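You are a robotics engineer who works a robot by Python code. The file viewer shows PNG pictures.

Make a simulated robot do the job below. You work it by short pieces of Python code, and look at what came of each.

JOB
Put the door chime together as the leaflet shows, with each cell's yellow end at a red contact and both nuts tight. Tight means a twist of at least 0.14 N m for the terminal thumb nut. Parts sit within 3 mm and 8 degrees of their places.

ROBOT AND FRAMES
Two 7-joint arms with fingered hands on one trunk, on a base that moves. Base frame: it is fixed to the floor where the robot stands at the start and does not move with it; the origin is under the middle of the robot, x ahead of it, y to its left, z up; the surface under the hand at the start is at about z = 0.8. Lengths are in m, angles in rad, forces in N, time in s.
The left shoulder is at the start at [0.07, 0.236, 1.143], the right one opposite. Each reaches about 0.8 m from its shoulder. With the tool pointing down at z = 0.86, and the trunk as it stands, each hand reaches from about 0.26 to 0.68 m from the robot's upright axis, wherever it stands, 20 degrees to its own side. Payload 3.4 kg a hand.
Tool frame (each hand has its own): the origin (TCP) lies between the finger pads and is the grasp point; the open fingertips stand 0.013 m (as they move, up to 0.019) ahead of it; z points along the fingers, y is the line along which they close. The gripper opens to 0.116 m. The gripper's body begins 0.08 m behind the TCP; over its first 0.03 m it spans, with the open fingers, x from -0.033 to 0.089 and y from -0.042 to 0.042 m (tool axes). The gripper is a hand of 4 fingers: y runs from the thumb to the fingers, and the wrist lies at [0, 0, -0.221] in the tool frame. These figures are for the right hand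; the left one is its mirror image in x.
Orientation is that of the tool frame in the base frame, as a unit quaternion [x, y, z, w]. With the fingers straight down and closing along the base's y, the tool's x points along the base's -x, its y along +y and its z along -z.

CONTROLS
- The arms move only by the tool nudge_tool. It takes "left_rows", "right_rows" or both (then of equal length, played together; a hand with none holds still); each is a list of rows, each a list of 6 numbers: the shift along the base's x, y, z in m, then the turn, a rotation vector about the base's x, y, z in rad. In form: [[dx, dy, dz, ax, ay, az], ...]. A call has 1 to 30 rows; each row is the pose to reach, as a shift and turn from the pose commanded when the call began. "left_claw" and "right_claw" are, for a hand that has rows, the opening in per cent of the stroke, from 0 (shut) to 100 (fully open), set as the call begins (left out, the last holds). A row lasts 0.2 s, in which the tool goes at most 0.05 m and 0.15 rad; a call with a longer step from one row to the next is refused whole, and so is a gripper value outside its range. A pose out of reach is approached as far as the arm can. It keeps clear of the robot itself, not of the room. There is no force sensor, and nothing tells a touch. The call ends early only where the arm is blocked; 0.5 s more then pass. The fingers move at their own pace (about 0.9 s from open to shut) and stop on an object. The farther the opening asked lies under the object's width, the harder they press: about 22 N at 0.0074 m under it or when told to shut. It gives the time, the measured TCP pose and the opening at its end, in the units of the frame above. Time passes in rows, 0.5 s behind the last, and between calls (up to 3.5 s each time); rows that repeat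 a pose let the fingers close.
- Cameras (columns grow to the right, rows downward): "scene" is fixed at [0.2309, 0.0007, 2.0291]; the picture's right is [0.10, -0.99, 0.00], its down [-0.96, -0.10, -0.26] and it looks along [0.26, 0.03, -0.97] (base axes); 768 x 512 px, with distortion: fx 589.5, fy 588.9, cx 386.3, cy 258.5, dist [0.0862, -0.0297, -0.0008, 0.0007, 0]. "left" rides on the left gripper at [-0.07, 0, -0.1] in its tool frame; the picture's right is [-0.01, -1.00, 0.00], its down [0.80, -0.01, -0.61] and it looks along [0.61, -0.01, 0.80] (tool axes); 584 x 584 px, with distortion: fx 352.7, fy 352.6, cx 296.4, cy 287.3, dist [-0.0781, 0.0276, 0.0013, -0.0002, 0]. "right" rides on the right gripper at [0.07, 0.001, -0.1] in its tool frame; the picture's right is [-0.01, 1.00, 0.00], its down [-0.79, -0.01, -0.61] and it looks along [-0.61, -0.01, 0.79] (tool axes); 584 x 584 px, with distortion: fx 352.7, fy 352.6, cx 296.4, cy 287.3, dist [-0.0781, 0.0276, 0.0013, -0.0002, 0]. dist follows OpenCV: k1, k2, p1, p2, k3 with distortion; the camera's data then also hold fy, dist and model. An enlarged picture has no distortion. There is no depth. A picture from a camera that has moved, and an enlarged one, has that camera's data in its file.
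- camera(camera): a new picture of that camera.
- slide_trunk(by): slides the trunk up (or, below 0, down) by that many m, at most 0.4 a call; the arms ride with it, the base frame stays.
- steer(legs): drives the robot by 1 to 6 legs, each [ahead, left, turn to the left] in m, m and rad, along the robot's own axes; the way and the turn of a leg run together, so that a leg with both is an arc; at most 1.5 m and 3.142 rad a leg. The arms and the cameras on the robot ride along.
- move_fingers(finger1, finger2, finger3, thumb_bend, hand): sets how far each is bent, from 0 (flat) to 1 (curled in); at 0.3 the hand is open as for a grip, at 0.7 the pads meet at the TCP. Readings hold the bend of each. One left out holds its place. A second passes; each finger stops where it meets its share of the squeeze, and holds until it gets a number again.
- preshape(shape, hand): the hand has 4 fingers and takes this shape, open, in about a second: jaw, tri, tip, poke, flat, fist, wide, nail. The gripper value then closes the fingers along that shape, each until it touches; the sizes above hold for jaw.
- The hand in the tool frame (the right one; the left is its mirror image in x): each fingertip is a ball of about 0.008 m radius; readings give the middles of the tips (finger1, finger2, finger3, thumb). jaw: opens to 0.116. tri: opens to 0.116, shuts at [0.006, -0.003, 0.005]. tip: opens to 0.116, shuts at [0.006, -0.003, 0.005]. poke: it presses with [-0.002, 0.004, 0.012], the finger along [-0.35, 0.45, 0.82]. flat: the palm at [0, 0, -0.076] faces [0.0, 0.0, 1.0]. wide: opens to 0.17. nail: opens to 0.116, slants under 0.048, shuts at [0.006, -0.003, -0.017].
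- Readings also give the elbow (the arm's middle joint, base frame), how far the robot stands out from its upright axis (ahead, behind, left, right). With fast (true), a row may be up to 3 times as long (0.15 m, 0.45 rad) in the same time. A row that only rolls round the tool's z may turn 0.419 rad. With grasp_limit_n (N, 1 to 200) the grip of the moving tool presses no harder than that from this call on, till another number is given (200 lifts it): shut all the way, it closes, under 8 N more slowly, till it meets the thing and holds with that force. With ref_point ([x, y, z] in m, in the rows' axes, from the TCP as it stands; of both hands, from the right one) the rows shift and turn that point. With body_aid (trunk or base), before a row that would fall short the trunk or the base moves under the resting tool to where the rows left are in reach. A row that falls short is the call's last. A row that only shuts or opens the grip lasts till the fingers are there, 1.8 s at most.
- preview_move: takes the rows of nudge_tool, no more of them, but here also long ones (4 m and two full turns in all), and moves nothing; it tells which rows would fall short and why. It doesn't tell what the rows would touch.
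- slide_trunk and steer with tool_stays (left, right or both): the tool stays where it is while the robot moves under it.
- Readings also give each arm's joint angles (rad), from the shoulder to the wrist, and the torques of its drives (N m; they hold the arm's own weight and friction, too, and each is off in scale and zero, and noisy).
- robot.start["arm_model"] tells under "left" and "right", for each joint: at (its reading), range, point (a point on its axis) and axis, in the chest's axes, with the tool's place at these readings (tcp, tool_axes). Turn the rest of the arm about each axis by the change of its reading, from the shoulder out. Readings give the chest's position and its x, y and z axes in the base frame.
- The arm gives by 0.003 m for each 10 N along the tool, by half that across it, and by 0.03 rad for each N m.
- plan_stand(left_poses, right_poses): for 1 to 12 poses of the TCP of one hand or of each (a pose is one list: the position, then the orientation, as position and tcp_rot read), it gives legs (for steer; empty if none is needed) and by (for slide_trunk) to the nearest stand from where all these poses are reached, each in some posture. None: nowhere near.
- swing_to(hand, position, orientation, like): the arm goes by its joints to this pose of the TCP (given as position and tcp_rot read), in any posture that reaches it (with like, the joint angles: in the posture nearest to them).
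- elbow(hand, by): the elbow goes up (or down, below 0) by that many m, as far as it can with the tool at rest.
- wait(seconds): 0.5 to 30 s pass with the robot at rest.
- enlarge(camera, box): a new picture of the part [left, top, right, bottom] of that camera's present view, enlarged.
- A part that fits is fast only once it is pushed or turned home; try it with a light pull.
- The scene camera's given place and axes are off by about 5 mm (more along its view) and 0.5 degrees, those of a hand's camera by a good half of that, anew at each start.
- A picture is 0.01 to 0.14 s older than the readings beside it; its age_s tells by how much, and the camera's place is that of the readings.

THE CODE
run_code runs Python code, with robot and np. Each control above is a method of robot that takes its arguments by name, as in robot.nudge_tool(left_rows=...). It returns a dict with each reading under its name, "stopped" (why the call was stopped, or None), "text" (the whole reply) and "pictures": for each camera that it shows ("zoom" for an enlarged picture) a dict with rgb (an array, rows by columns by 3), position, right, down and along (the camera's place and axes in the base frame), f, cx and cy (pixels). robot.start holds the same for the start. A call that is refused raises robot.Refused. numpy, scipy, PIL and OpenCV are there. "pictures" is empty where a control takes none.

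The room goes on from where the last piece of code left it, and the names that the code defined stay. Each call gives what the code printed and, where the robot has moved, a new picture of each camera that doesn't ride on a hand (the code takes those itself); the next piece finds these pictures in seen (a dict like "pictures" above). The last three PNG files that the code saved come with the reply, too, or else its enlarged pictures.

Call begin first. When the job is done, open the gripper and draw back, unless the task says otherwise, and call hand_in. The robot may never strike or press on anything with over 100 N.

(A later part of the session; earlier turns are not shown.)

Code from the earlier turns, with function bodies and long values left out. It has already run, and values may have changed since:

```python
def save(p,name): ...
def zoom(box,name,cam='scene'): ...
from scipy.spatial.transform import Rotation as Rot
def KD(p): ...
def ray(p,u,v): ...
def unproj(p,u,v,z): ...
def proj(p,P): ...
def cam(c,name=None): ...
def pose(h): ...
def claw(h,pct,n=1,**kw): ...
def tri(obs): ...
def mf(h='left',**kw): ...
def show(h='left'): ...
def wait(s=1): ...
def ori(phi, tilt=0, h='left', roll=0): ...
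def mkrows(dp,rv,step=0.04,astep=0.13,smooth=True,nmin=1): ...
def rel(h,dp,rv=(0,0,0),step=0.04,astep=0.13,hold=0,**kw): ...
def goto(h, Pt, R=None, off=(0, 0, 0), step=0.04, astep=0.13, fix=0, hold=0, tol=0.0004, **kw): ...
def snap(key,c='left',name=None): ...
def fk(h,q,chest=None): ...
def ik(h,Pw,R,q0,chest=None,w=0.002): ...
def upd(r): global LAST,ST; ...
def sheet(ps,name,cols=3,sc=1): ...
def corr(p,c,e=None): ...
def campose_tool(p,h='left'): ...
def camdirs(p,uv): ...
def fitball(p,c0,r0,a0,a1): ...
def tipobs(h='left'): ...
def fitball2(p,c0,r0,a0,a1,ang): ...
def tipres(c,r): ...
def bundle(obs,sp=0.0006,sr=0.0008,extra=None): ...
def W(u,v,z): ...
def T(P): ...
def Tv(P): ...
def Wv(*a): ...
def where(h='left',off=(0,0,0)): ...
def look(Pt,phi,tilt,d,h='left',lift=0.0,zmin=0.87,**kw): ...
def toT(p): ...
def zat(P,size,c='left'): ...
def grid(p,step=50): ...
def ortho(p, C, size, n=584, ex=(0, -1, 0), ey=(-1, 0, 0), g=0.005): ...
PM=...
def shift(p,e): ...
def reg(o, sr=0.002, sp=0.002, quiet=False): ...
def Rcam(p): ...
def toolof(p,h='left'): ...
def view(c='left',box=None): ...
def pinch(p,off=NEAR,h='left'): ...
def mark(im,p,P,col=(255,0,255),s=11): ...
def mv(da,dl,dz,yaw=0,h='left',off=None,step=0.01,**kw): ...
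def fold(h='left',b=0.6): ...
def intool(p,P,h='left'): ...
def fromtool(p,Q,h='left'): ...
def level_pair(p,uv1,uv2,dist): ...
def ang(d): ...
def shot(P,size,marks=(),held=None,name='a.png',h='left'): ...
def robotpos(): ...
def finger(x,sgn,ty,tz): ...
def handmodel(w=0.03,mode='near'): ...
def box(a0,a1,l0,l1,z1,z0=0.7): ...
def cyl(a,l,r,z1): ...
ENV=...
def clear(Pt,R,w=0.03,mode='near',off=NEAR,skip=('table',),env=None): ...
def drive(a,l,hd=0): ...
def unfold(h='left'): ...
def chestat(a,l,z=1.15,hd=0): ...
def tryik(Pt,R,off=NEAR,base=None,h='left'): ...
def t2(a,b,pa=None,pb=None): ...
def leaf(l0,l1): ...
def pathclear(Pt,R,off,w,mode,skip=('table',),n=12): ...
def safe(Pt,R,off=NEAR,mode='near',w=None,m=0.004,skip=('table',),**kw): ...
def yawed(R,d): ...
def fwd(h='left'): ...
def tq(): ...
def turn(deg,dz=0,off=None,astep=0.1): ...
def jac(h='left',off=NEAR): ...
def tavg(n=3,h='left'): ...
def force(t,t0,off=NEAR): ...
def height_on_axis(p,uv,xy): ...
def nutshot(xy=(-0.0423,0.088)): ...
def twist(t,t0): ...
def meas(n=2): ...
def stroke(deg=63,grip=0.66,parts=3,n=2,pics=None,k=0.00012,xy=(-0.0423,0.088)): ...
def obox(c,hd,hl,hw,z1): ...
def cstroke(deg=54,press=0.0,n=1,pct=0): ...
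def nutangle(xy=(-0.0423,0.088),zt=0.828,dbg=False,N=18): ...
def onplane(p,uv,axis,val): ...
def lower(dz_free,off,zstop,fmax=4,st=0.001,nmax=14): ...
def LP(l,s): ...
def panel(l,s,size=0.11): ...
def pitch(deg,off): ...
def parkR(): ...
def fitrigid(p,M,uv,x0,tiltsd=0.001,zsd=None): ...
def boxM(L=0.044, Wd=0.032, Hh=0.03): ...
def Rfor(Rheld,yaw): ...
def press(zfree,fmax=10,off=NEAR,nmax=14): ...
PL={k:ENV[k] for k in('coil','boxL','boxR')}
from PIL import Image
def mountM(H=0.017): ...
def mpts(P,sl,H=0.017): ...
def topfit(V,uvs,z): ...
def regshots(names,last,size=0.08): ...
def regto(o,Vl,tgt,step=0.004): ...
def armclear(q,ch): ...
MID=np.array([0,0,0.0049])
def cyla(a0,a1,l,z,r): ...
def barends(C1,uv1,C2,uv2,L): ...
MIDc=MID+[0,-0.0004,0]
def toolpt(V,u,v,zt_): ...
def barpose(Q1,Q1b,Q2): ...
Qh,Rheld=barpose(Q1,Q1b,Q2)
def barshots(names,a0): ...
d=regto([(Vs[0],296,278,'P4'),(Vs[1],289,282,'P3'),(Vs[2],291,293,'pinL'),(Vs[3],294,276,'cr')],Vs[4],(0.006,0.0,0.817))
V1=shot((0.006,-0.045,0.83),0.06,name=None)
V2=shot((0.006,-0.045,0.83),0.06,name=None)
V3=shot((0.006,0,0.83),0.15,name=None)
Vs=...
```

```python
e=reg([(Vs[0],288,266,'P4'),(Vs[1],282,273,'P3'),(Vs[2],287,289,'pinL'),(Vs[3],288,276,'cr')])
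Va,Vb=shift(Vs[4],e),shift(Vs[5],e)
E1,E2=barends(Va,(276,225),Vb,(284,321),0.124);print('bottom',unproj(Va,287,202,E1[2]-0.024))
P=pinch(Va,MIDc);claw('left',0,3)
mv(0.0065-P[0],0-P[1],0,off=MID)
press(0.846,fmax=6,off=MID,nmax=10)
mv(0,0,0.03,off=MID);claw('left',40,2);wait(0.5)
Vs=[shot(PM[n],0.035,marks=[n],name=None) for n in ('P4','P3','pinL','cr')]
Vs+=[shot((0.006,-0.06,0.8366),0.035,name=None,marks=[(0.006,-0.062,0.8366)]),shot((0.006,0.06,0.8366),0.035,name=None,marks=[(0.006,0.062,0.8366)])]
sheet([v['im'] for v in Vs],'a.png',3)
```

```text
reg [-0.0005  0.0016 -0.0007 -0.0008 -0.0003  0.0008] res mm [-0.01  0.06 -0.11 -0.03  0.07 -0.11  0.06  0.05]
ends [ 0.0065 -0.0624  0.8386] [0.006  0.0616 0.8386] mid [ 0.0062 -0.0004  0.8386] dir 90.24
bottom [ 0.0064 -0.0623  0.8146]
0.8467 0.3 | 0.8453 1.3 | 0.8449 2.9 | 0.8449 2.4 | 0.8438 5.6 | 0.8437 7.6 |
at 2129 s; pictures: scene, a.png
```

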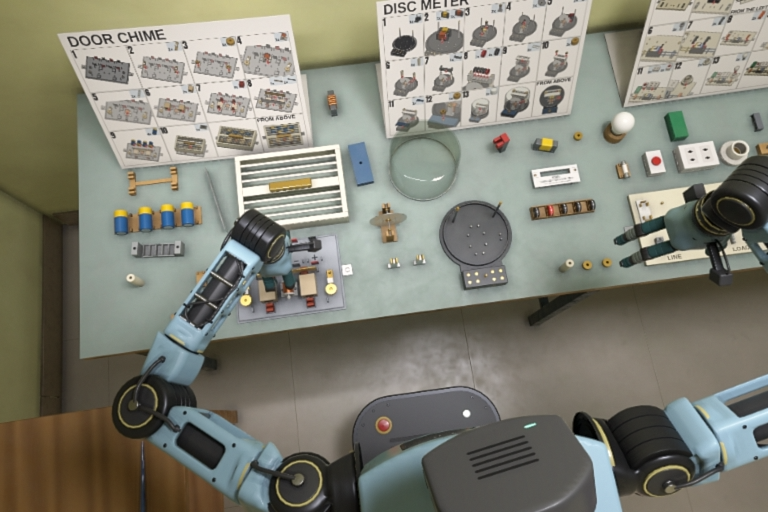

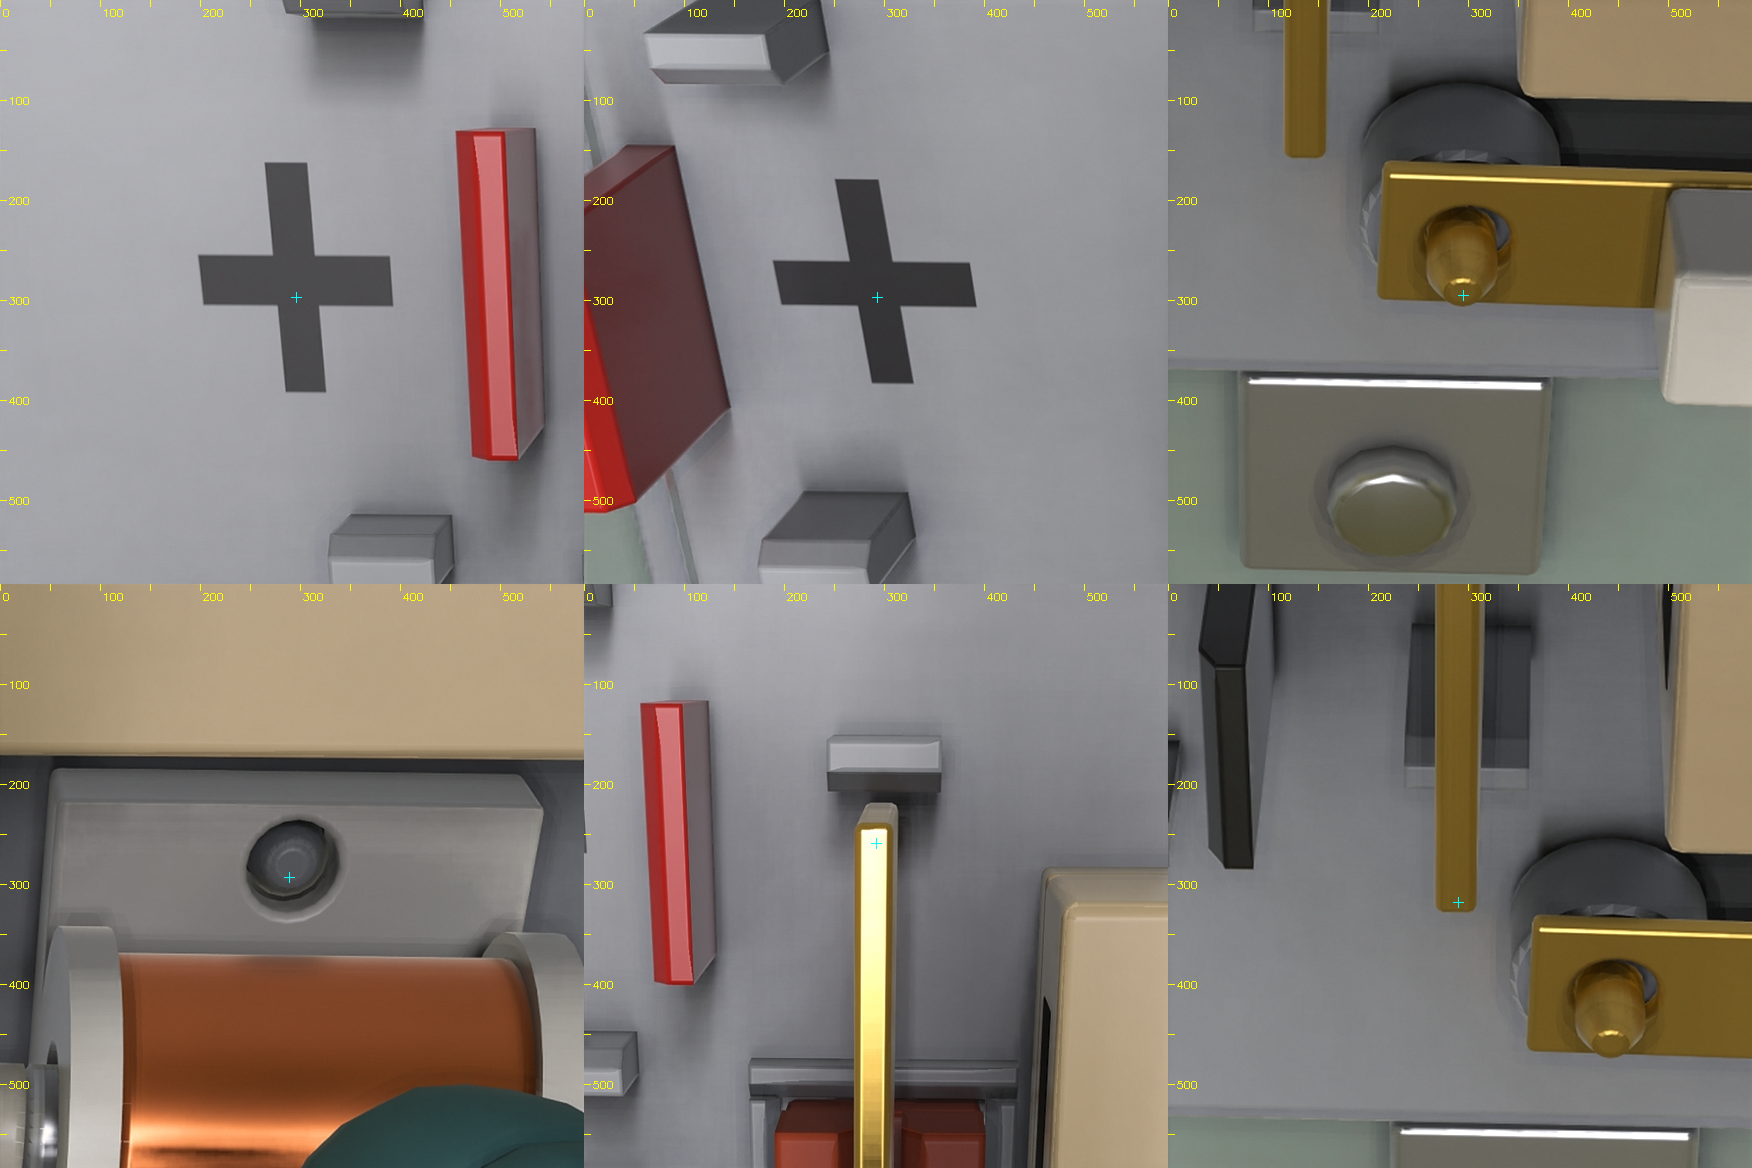

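```python
PL['brass']=box(0.0047,0.0075,-0.062,0.062,0.8386);ENV['brassP']=PL['brass']
Rs=ori(12,0)
print(clear((0.192,0.136,0.819),Rs,0.016,'all',MID,skip=('table','steel'))[:4])
goto('left',(0.02,0.02,0.95),ori(40,0),off=MID,left_claw=16)
drive(-0.38,-0.16)
print(safe((0.192,0.136,0.93),Rs,off=MID,mode='all'));print(safe((0.192,0.136,0.865),Rs,off=MID,mode='all',step=0.015));wait(0.5);where('left',MID);show()
p=view('left');Image.fromarray(p['rgb']).save('b.png')
E1=np.array([0.119,0.121,0.824]);E2=np.array([0.2635,0.1515,0.824])
def endshots():
    C1=shot(E1,0.04,name=None,marks=[E1]);C2=shot(E2,0.04,name=None,marks=[E2]);C3=shot((E1+E2)/2,0.07,name=None,held=MID)
    sheet([x['im'] for x in (C1,C2,C3)],'a.png',3);return C1,C2,C3
C1,C2,C3=endshots()
```

```text
[(0.0046, 'cover'), (0.0111, 'cells'), (0.0479, 'rack'), (0.055, 'greypart')]
robot at [-0.4702 -0.2769] heading 0.1 chest z 1.1658 [0.55, 0.263, 0.527, 0.567]
robot at [-0.3796 -0.1598] heading -0.4 chest z 1.1658 [0.549, 0.263, 0.526, 0.567]
[(0.0844, 'cover'), (0.0934, 'cells')]
[(0.0297, 'cover'), (0.0323, 'steel')]
left pt [0.1922 0.1345 0.8664] phi 11.9 tilt 0.0 roll -0.1 q [1.196, 0.74, -1.18, 1.22, 1.265, -1.595, -0.93] w 0.0173
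jaw 0.0173 [0.64, 0.64, 0.64, 0.64] [[-0.0185, 0.0173, 0.0045], [0.019, 0.017, 0.0047], [0.0186, -0.0168, 0.0047], [-0.0185, -0.0168, 0.0055]]
held [0.1923 0.1353 0.8666]
at 2137 s; pictures: scene, b.png, a.png
```

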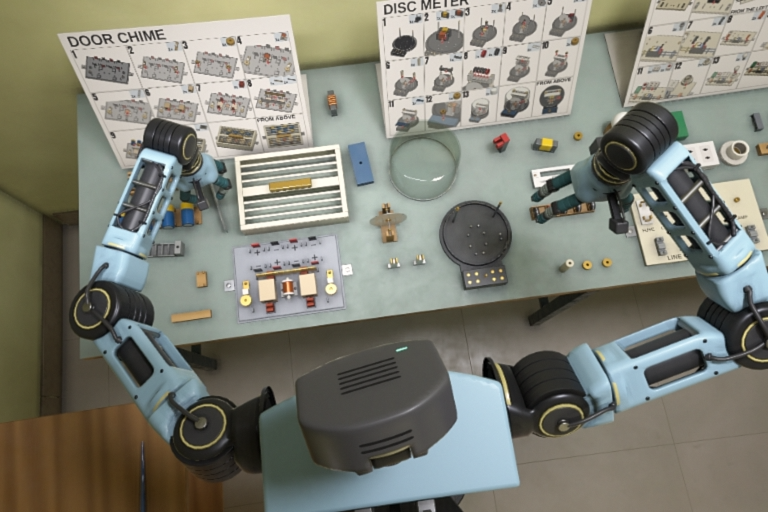

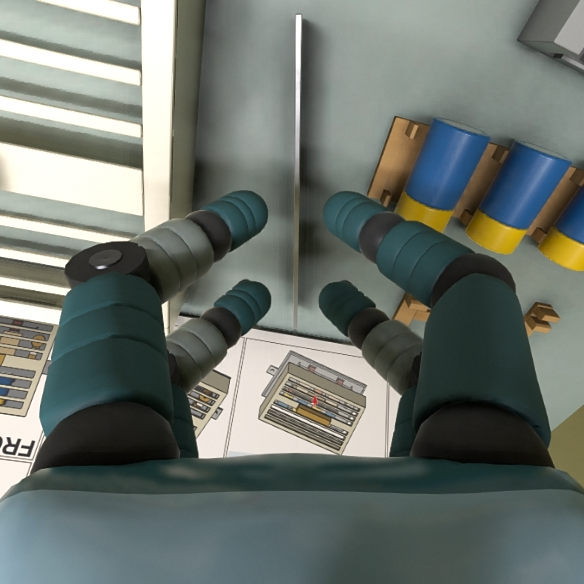

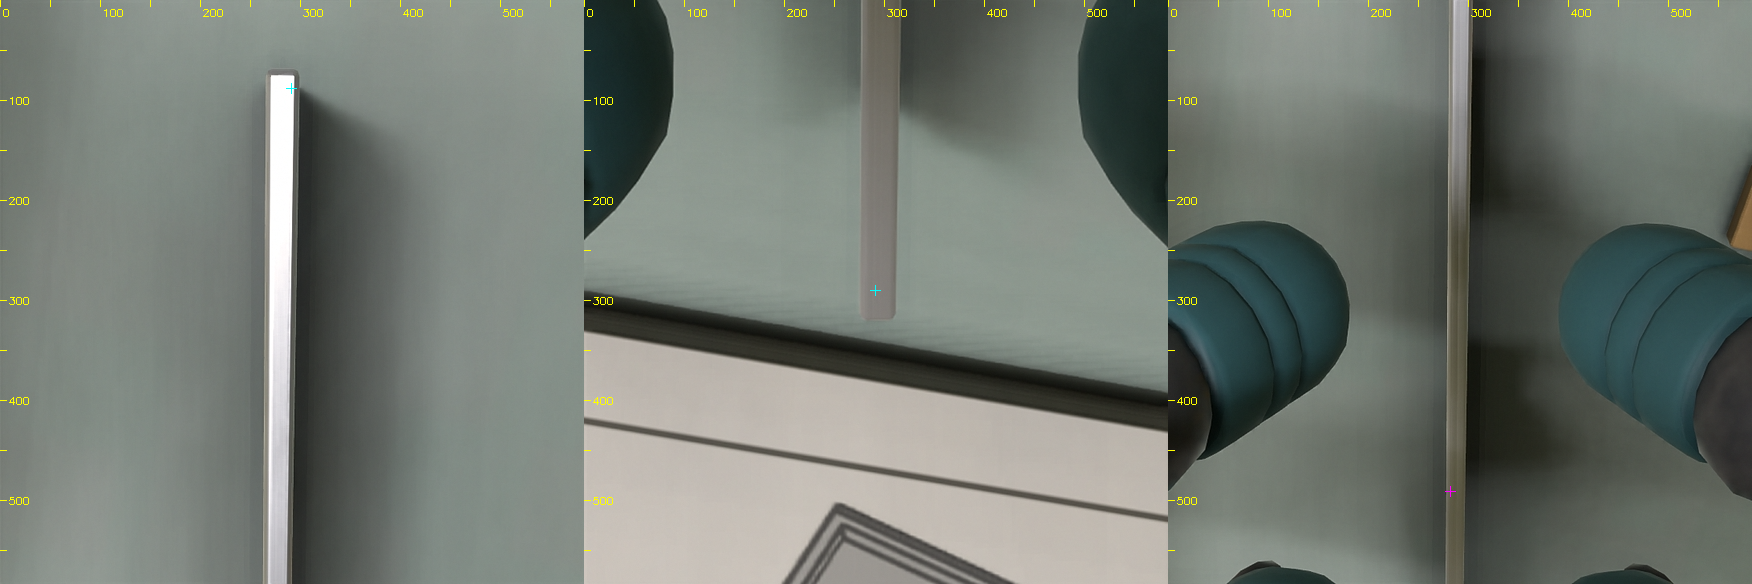

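```python
for L in (0.148,0.150,0.152): Ea,Eb=barends(C1,(282,70),C2,(294,319),L)
E1,E2=barends(C1,(282,70),C2,(294,319),0.150)
yaw=np.degrees(np.arctan2(*(E2-E1)[1::-1]))-np.degrees(np.arctan2(*toolof(C3)[1].apply([1,0,0])[1::-1]));print(yaw)
d=(E1+E2)/2+[0,0,0.009]-pinch(C3,MIDc);print(d)
mv(d[0],d[1],0,yaw=yaw,off=MID,step=0.004);mv(0,0,d[2],off=MID,step=0.006);wait(0.5)
C1,C2,C3=endshots()
```

```text
ends [0.1182 0.1201 0.8275] [0.2628 0.1516 0.8275] mid [0.1905 0.1358 0.8275] dir 12.29
ends [0.1182 0.1201 0.8255] [0.2647 0.152  0.8255] mid [0.1914 0.136  0.8255] dir 12.29
ends [0.1181 0.1201 0.8235] [0.2666 0.1524 0.8235] mid [0.1924 0.1362 0.8235] dir 12.29
ends [0.1182 0.1201 0.8255] [0.2647 0.152  0.8255] mid [0.1914 0.136  0.8255] dir 12.29
0.273681603985926
[-0.0007  0.0003 -0.0321]
held [0.1909 0.1379 0.8354]
at 2140 s; pictures: scene, a.png
```

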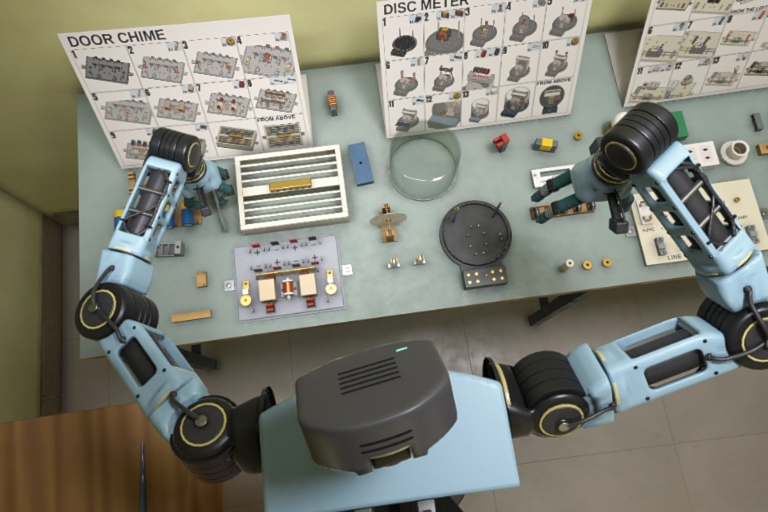

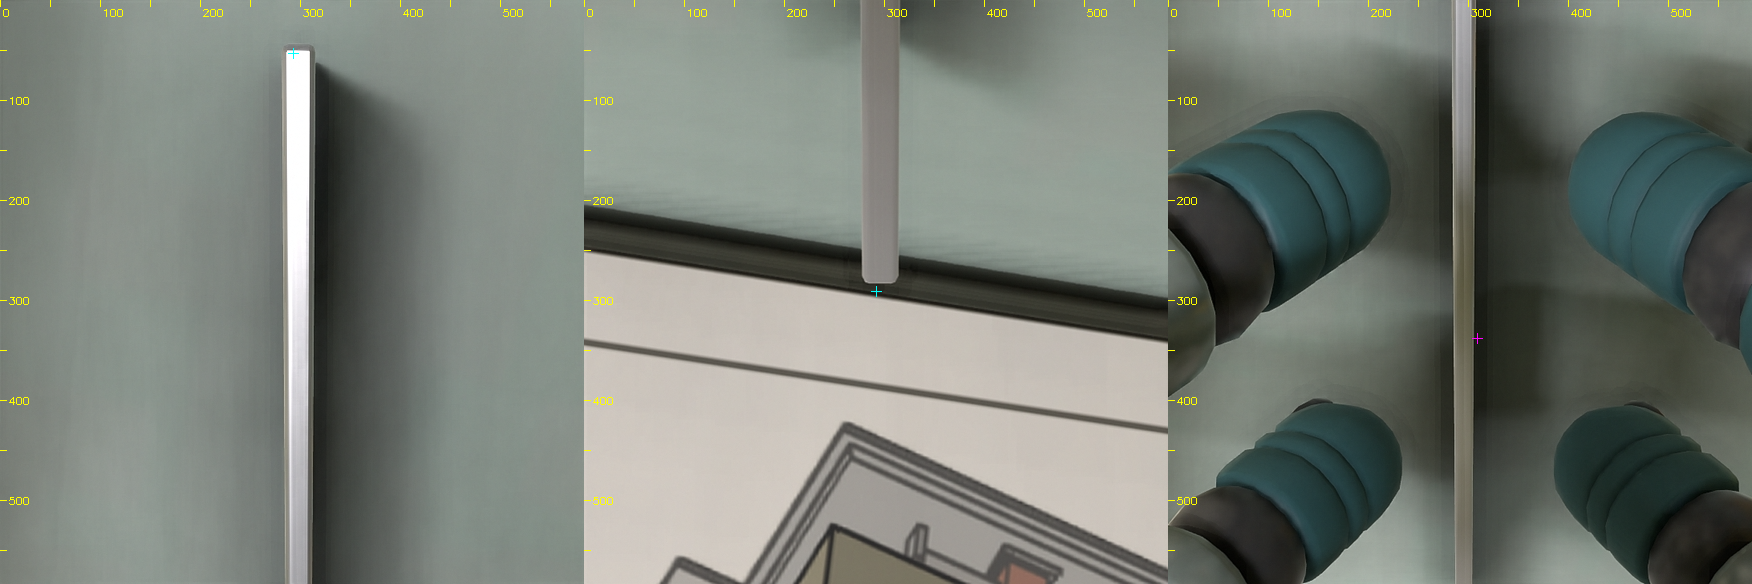

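```python
E1,E2=barends(C1,(299,44),C2,(296,283),0.150)
d=(E1+E2)/2+[0,0,-0.005]-pinch(C3,MIDc);print(d)
mv(d[0],d[1]*0.8,0,off=MID,step=0.004);mv(0,0,d[2],off=MID,step=0.003);wait(0.5)
C1,C2,C3=endshots()
```

```text
ends [0.1176 0.1204 0.8253] [0.2642 0.1522 0.8253] mid [0.1909 0.1363 0.8253] dir 12.21
[ 0.     -0.002  -0.0152]
held [0.1914 0.1357 0.8211]
at 2142 s; pictures: scene, a.png
```

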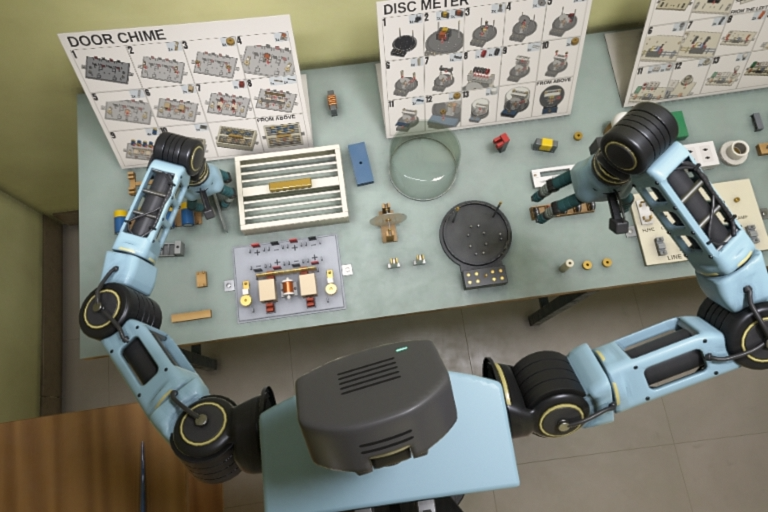

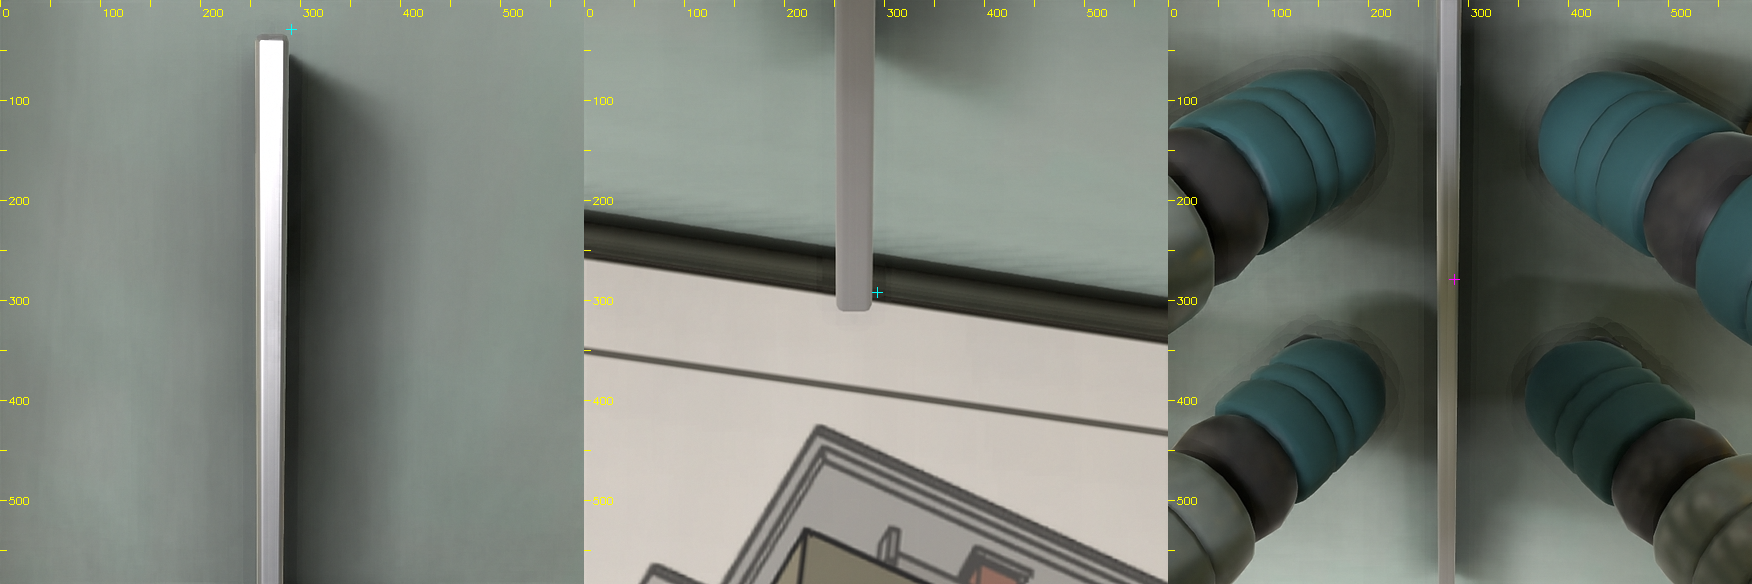

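```python
E1,E2=barends(C1,(272,34),C2,(270,311),0.150)
d=(E1+E2)/2+[0,0,-0.005]-pinch(C3,MIDc);print(d)
mv(d[0]*0.7,d[1]*0.6,0,off=MID);claw('left',8,3);claw('left',0,4,grasp_limit_n=16);wait(0.5);show()
C3=view();Q1,Q2=intool(C3,E1),intool(C3,E2);print(Q1,Q2)
mv(0,0,0.015,off=MID,step=0.003);mv(0,0,0.06,off=MID,step=0.01);wait(0.5)
p=view('left');Image.fromarray(p['rgb']).save('b.png')
C1=shot(fromtool(p,Q1),0.04,name=None,held=np.array([Q1,Q1+[0,0,0.024]]));C2=shot(fromtool(p,Q2),0.04,name=None,held=Q2)
sheet([x['im'] for x in (C1,C2)],'a.png',2)
```

```text
ends [0.1182 0.1191 0.8266] [0.2648 0.1507 0.8266] mid [0.1915 0.1349 0.8266] dir 12.15
[ 0.0002 -0.0012  0.0005]
jaw 0.0054 [0.72, 0.71, 0.71, 0.68] [[-0.0194, 0.0067, 0.0029], [0.0188, 0.0071, 0.0025], [0.0193, -0.0068, 0.0029], [-0.0186, -0.0078, 0.0025]]
[-0.0747  0.0013 -0.0011] [ 0.0753  0.0008 -0.0007]
held [[0.1178 0.1188 0.9022]
 [0.1178 0.1189 0.8782]]
held [0.2644 0.1505 0.902 ]
at 2151 s; pictures: scene, b.png, a.png
```

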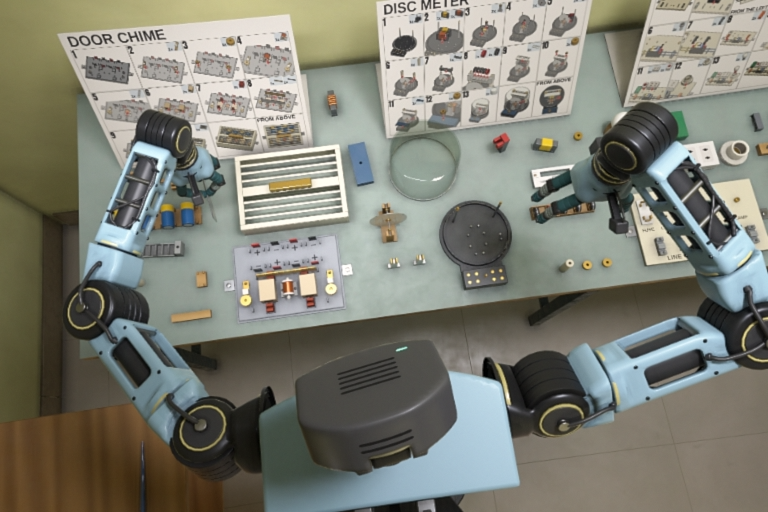

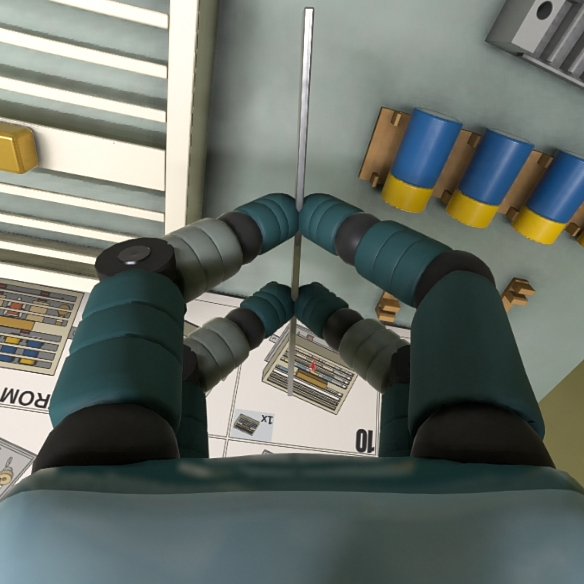

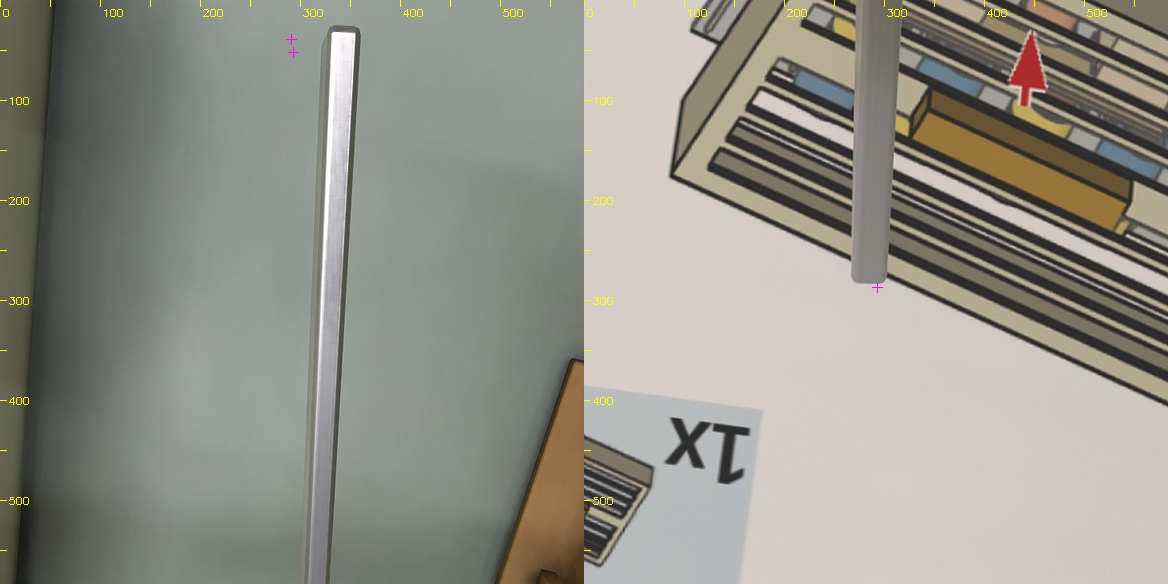

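```python
Q1=toolpt(C1,345,27,-0.0011);Q1b=toolpt(C1,335,43,0.0229);Q2=toolpt(C2,284,283,-0.0007);print(Q1,Q1b,Q2)
Qh,Rheld=barpose(Q1,Q1b,Q2);print(Qh,np.degrees((Rot.from_euler('x',np.pi)*Rheld).as_rotvec()))
del ENV['steel']
goto('left',(0.10,0.12,0.95),ori(50,0),off=MID,step=0.02,astep=0.08)
drive(-0.49,-0.28)
Rm0=Rfor(Rheld,90)
goto('left',(-0.0625,0,0.90),Rm0,off=Qh,step=0.02,astep=0.08);goto('left',(-0.0625,0,0.845),Rm0,off=Qh,step=0.01,fix=1);wait(0.5);where('left',Qh);show()
p=view('left');Image.fromarray(p['rgb']).save('b.png')
Vs=barshots(('P4','FL','studL','cr'),-0.0625)
```

```text
[-0.0754 -0.0027 -0.0011] [-0.0754 -0.0026  0.0229] [ 0.0749  0.0015 -0.0007]
[-0.0003 -0.0005  0.0231] [-0.2475  0.1559 -1.5968]
robot at [-0.3796 -0.1597] heading -0.4 chest z 1.1649 [0.536, 0.263, 0.528, 0.567]
robot at [-0.4889 -0.2844] heading -0.1 chest z 1.1658 [0.535, 0.263, 0.527, 0.568]
left pt [-0.0627 -0.001   0.8439] phi 91.6 tilt 0.0 roll 0.0 q [0.955, 1.141, -1.101, 1.969, 1.304, -1.573, 0.796] w 0.0055
jaw 0.0055 [0.72, 0.71, 0.71, 0.68] [[-0.0189, 0.0051, 0.0031], [0.0179, 0.0055, 0.003], [0.0193, -0.0068, 0.0029], [-0.0186, -0.0082, 0.0025]]
held [[-0.0628 -0.0753  0.8686]
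 [-0.0627 -0.0751  0.8446]]
held [-0.0626  0.0751  0.8688]
at 2160 s; pictures: scene, b.png, a.png
```

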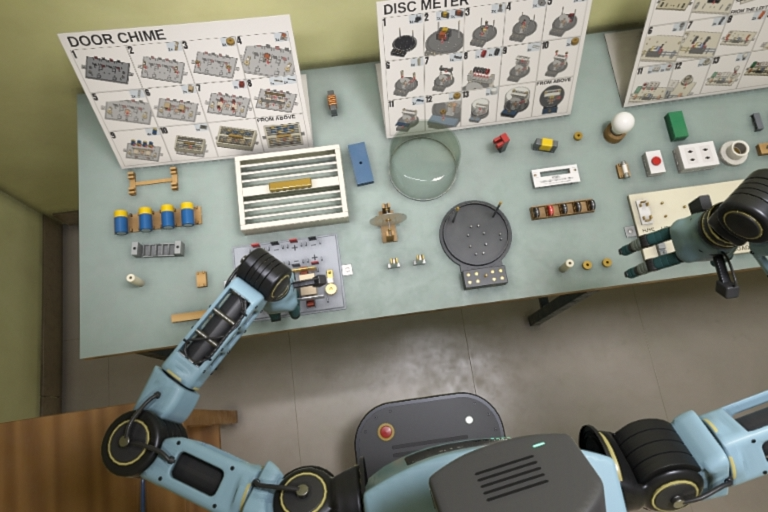

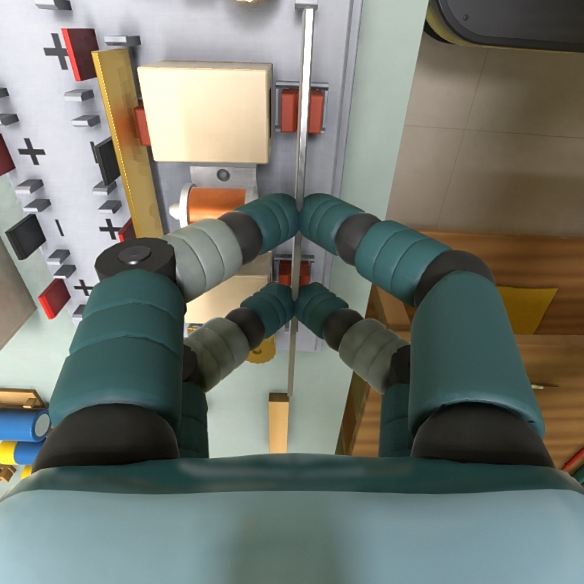

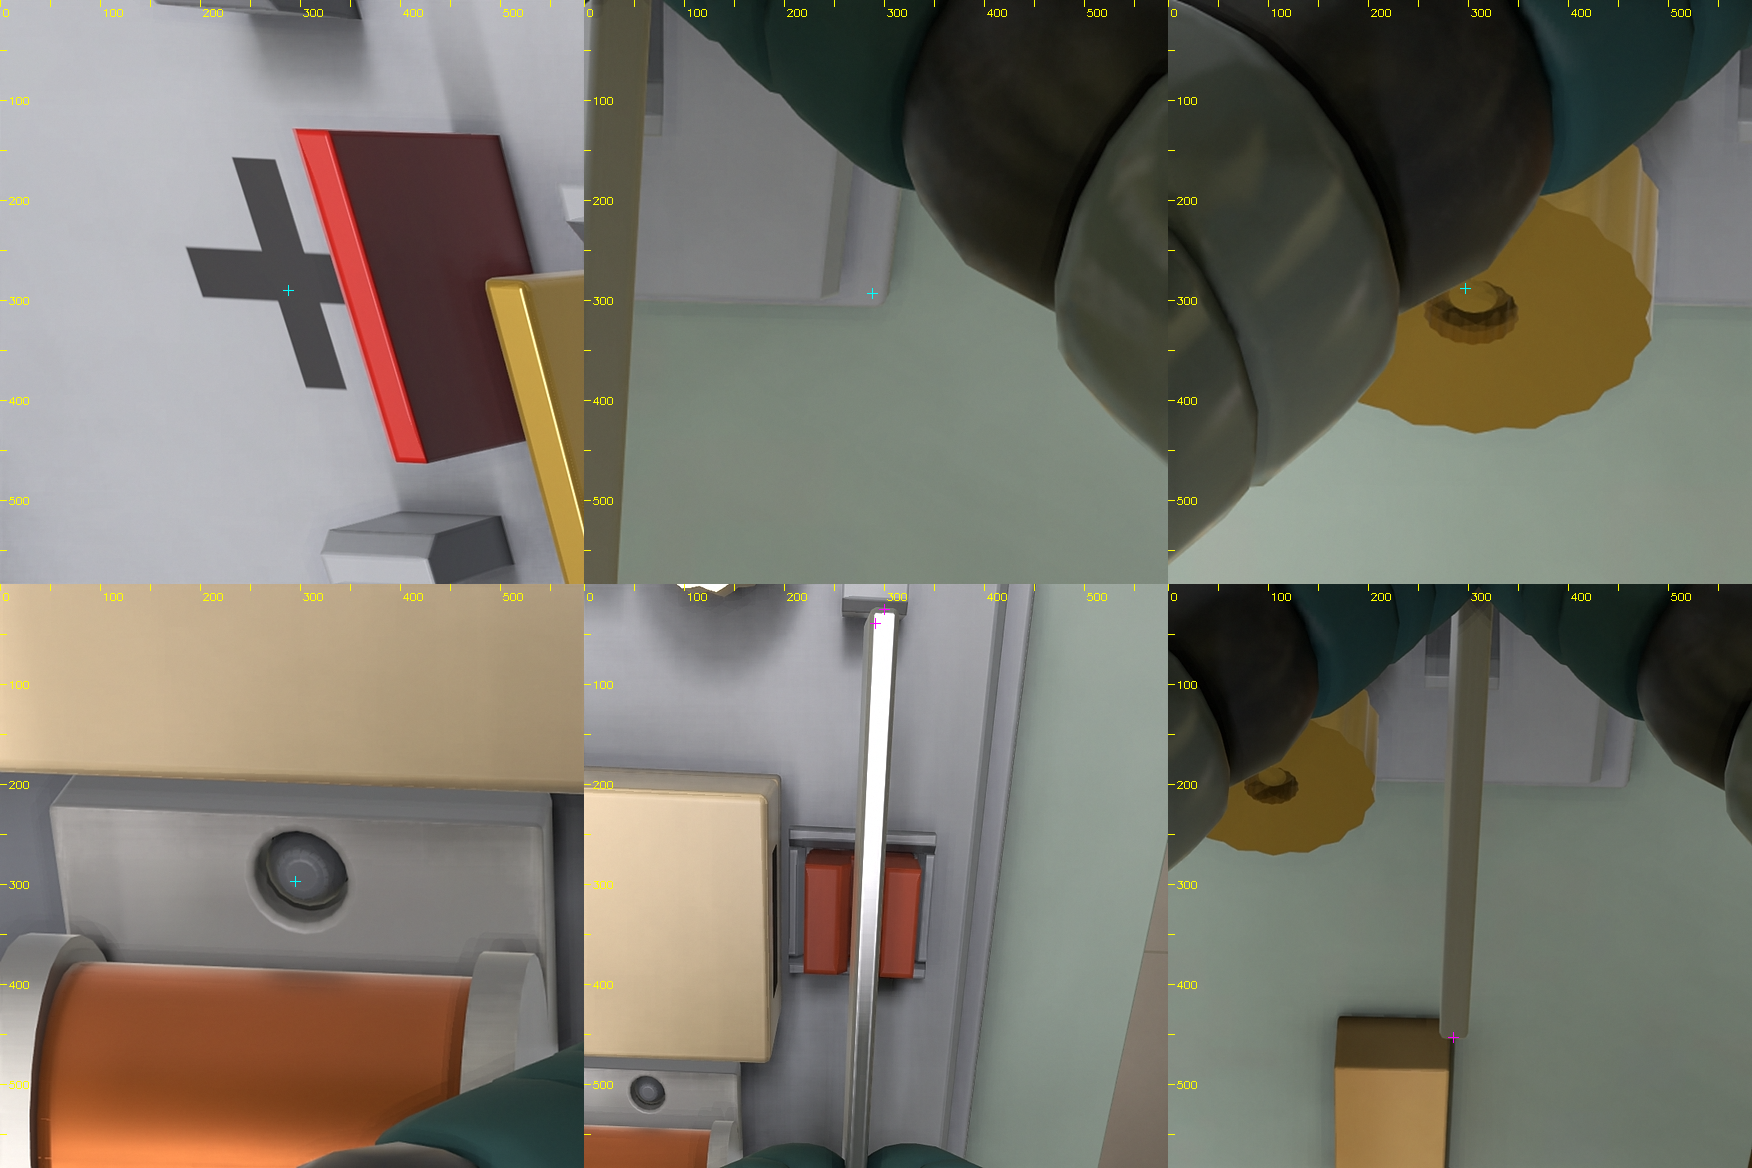

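```python
d=regto([(Vs[0],290,276,'P4'),(Vs[1],301,305,'FL'),(Vs[2],305,297,'studL'),(Vs[3],301,289,'cr')],Vs[4],(-0.0625,0.0,0.8275))
mv(d[0],d[1],0,off=Qh,step=0.004);mv(0,0,d[2],off=Qh,step=0.004);wait(0.5)
Vs=barshots(('P3','FL','studL','cr'),-0.0625)
```

```text
reg [ 0.0006  0.0009 -0.0012 -0.0028 -0.0019  0.0006] res mm [-0.12  0.   -0.07 -0.12  0.03 -0.07  0.16  0.13]
held at [-0.0619  0.0008  0.8435] [-0.3458 -0.2008 89.9683]
d [-0.0006 -0.0008 -0.016 ]
held [[-0.0625 -0.0753  0.8516]
 [-0.0623 -0.0752  0.8276]]
held [-0.0623  0.0751  0.8517]
at 2163 s; pictures: scene, a.png
```

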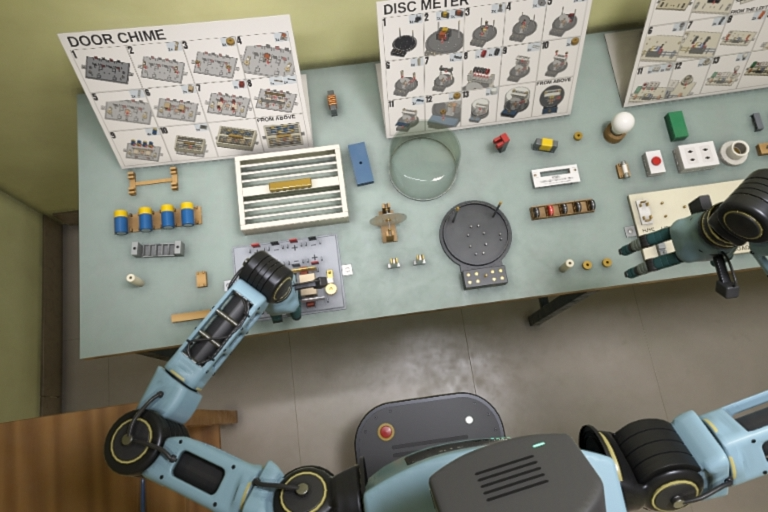

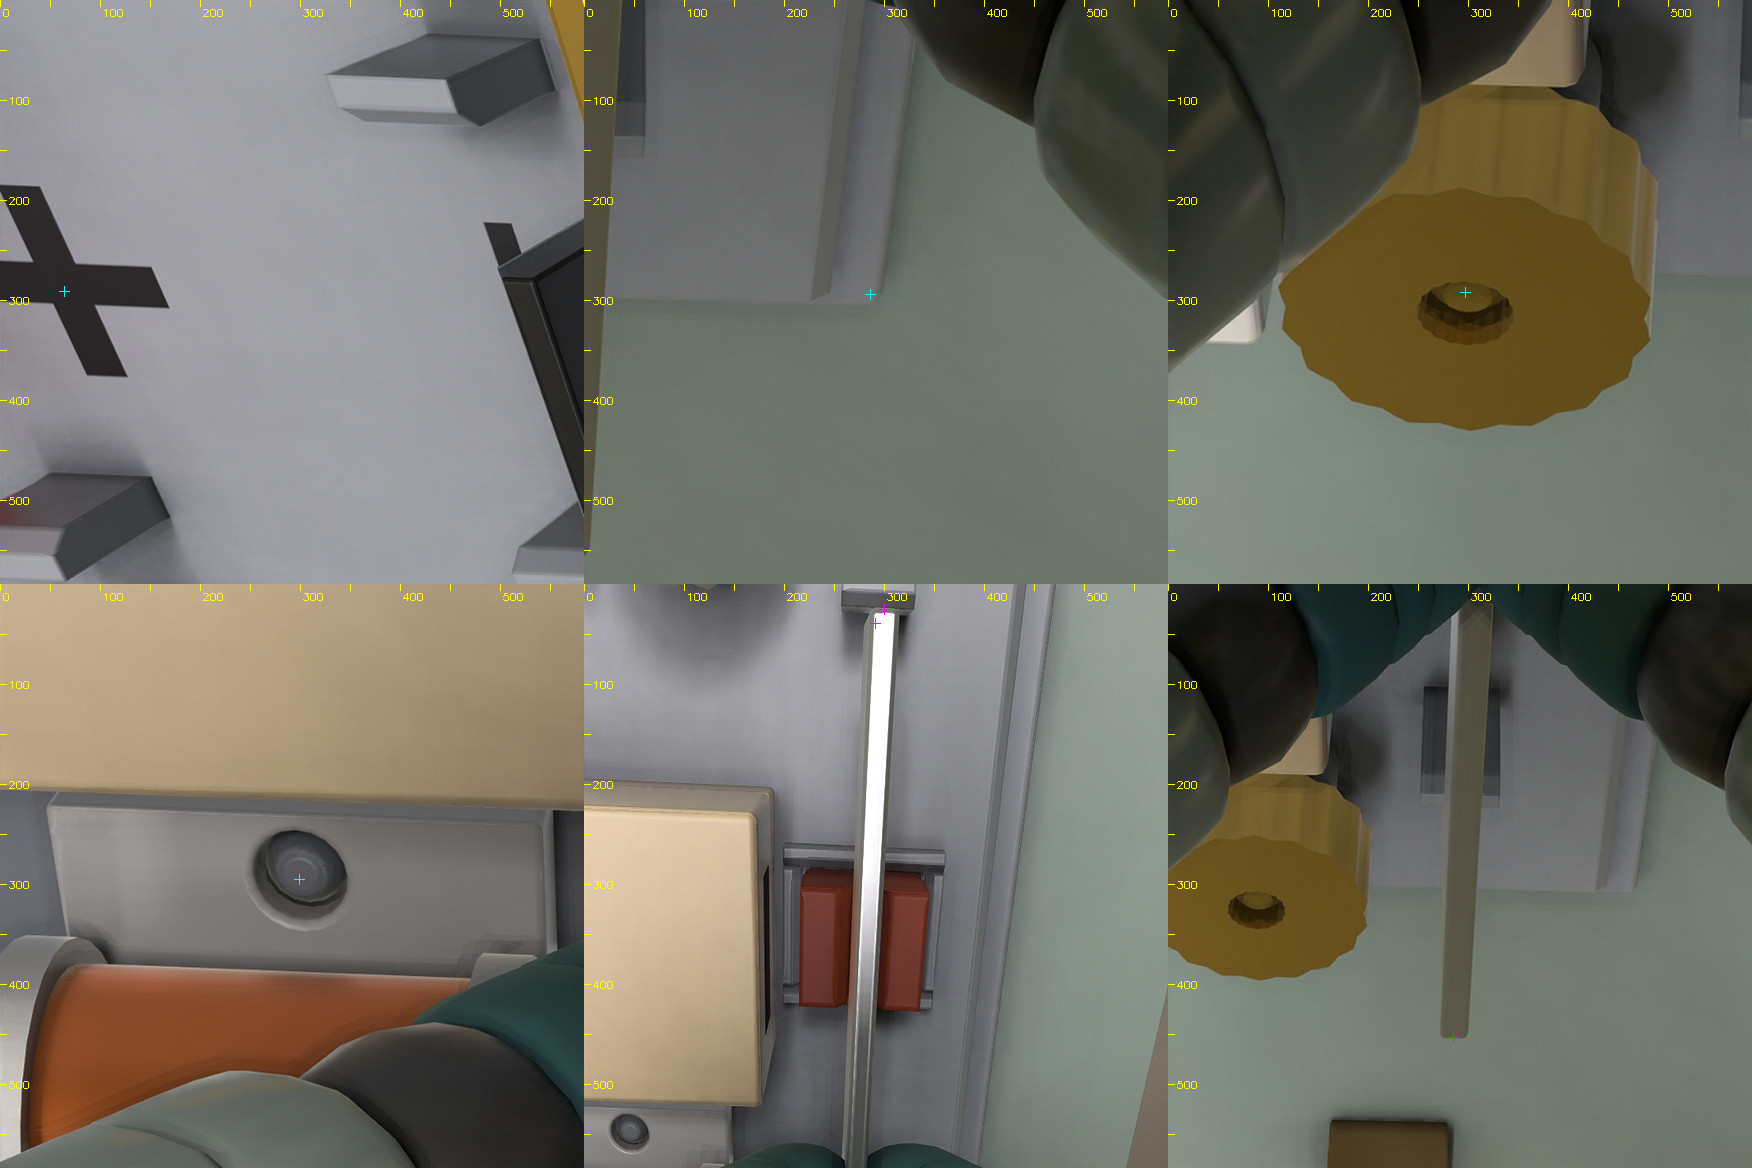

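```python
d=regto([(Vs[0],64,284,'P3'),(Vs[1],296,306,'FL'),(Vs[2],299,297,'studL'),(Vs[3],299,285,'cr')],Vs[4],(-0.0625,0.0,0.8235))
mv(d[0],d[1],0,off=Qh,step=0.004)
F=lower(d[2],Qh,0.8185,fmax=3,nmax=5);show()
Vs=barshots(('P3','FL','studL','cr'),-0.0625)
```

```text
reg [ 0.0002  0.0009 -0.0007 -0.0037 -0.0032 -0.0009] res mm [-0.13 -0.04 -0.08 -0.23  0.08 -0.03  0.13  0.21]
held at [-0.062   0.0007  0.827 ] [-0.4836 -0.2369 89.8804]
d [-0.0005 -0.0007 -0.0035]
0.8226 F [0.3 0.1 0.4] | 0.8215 F [1.  0.6 0.6] | 0.8211 F [0.9 0.5 0.9] | 0.8202 F [2.  0.9 2.1] | 0.8202 F [2.1 1.  2.2] | 
jaw 0.006 [0.72, 0.71, 0.71, 0.68] [[-0.0189, 0.0051, 0.0031], [0.0179, 0.0055, 0.003], [0.0193, -0.0068, 0.0029], [-0.0186, -0.0082, 0.0025]]
held [[-0.0636 -0.078   0.8444]
 [-0.0635 -0.0779  0.8204]]
held [-0.0636  0.0724  0.844 ]
at 2172 s; pictures: scene, a.png
```

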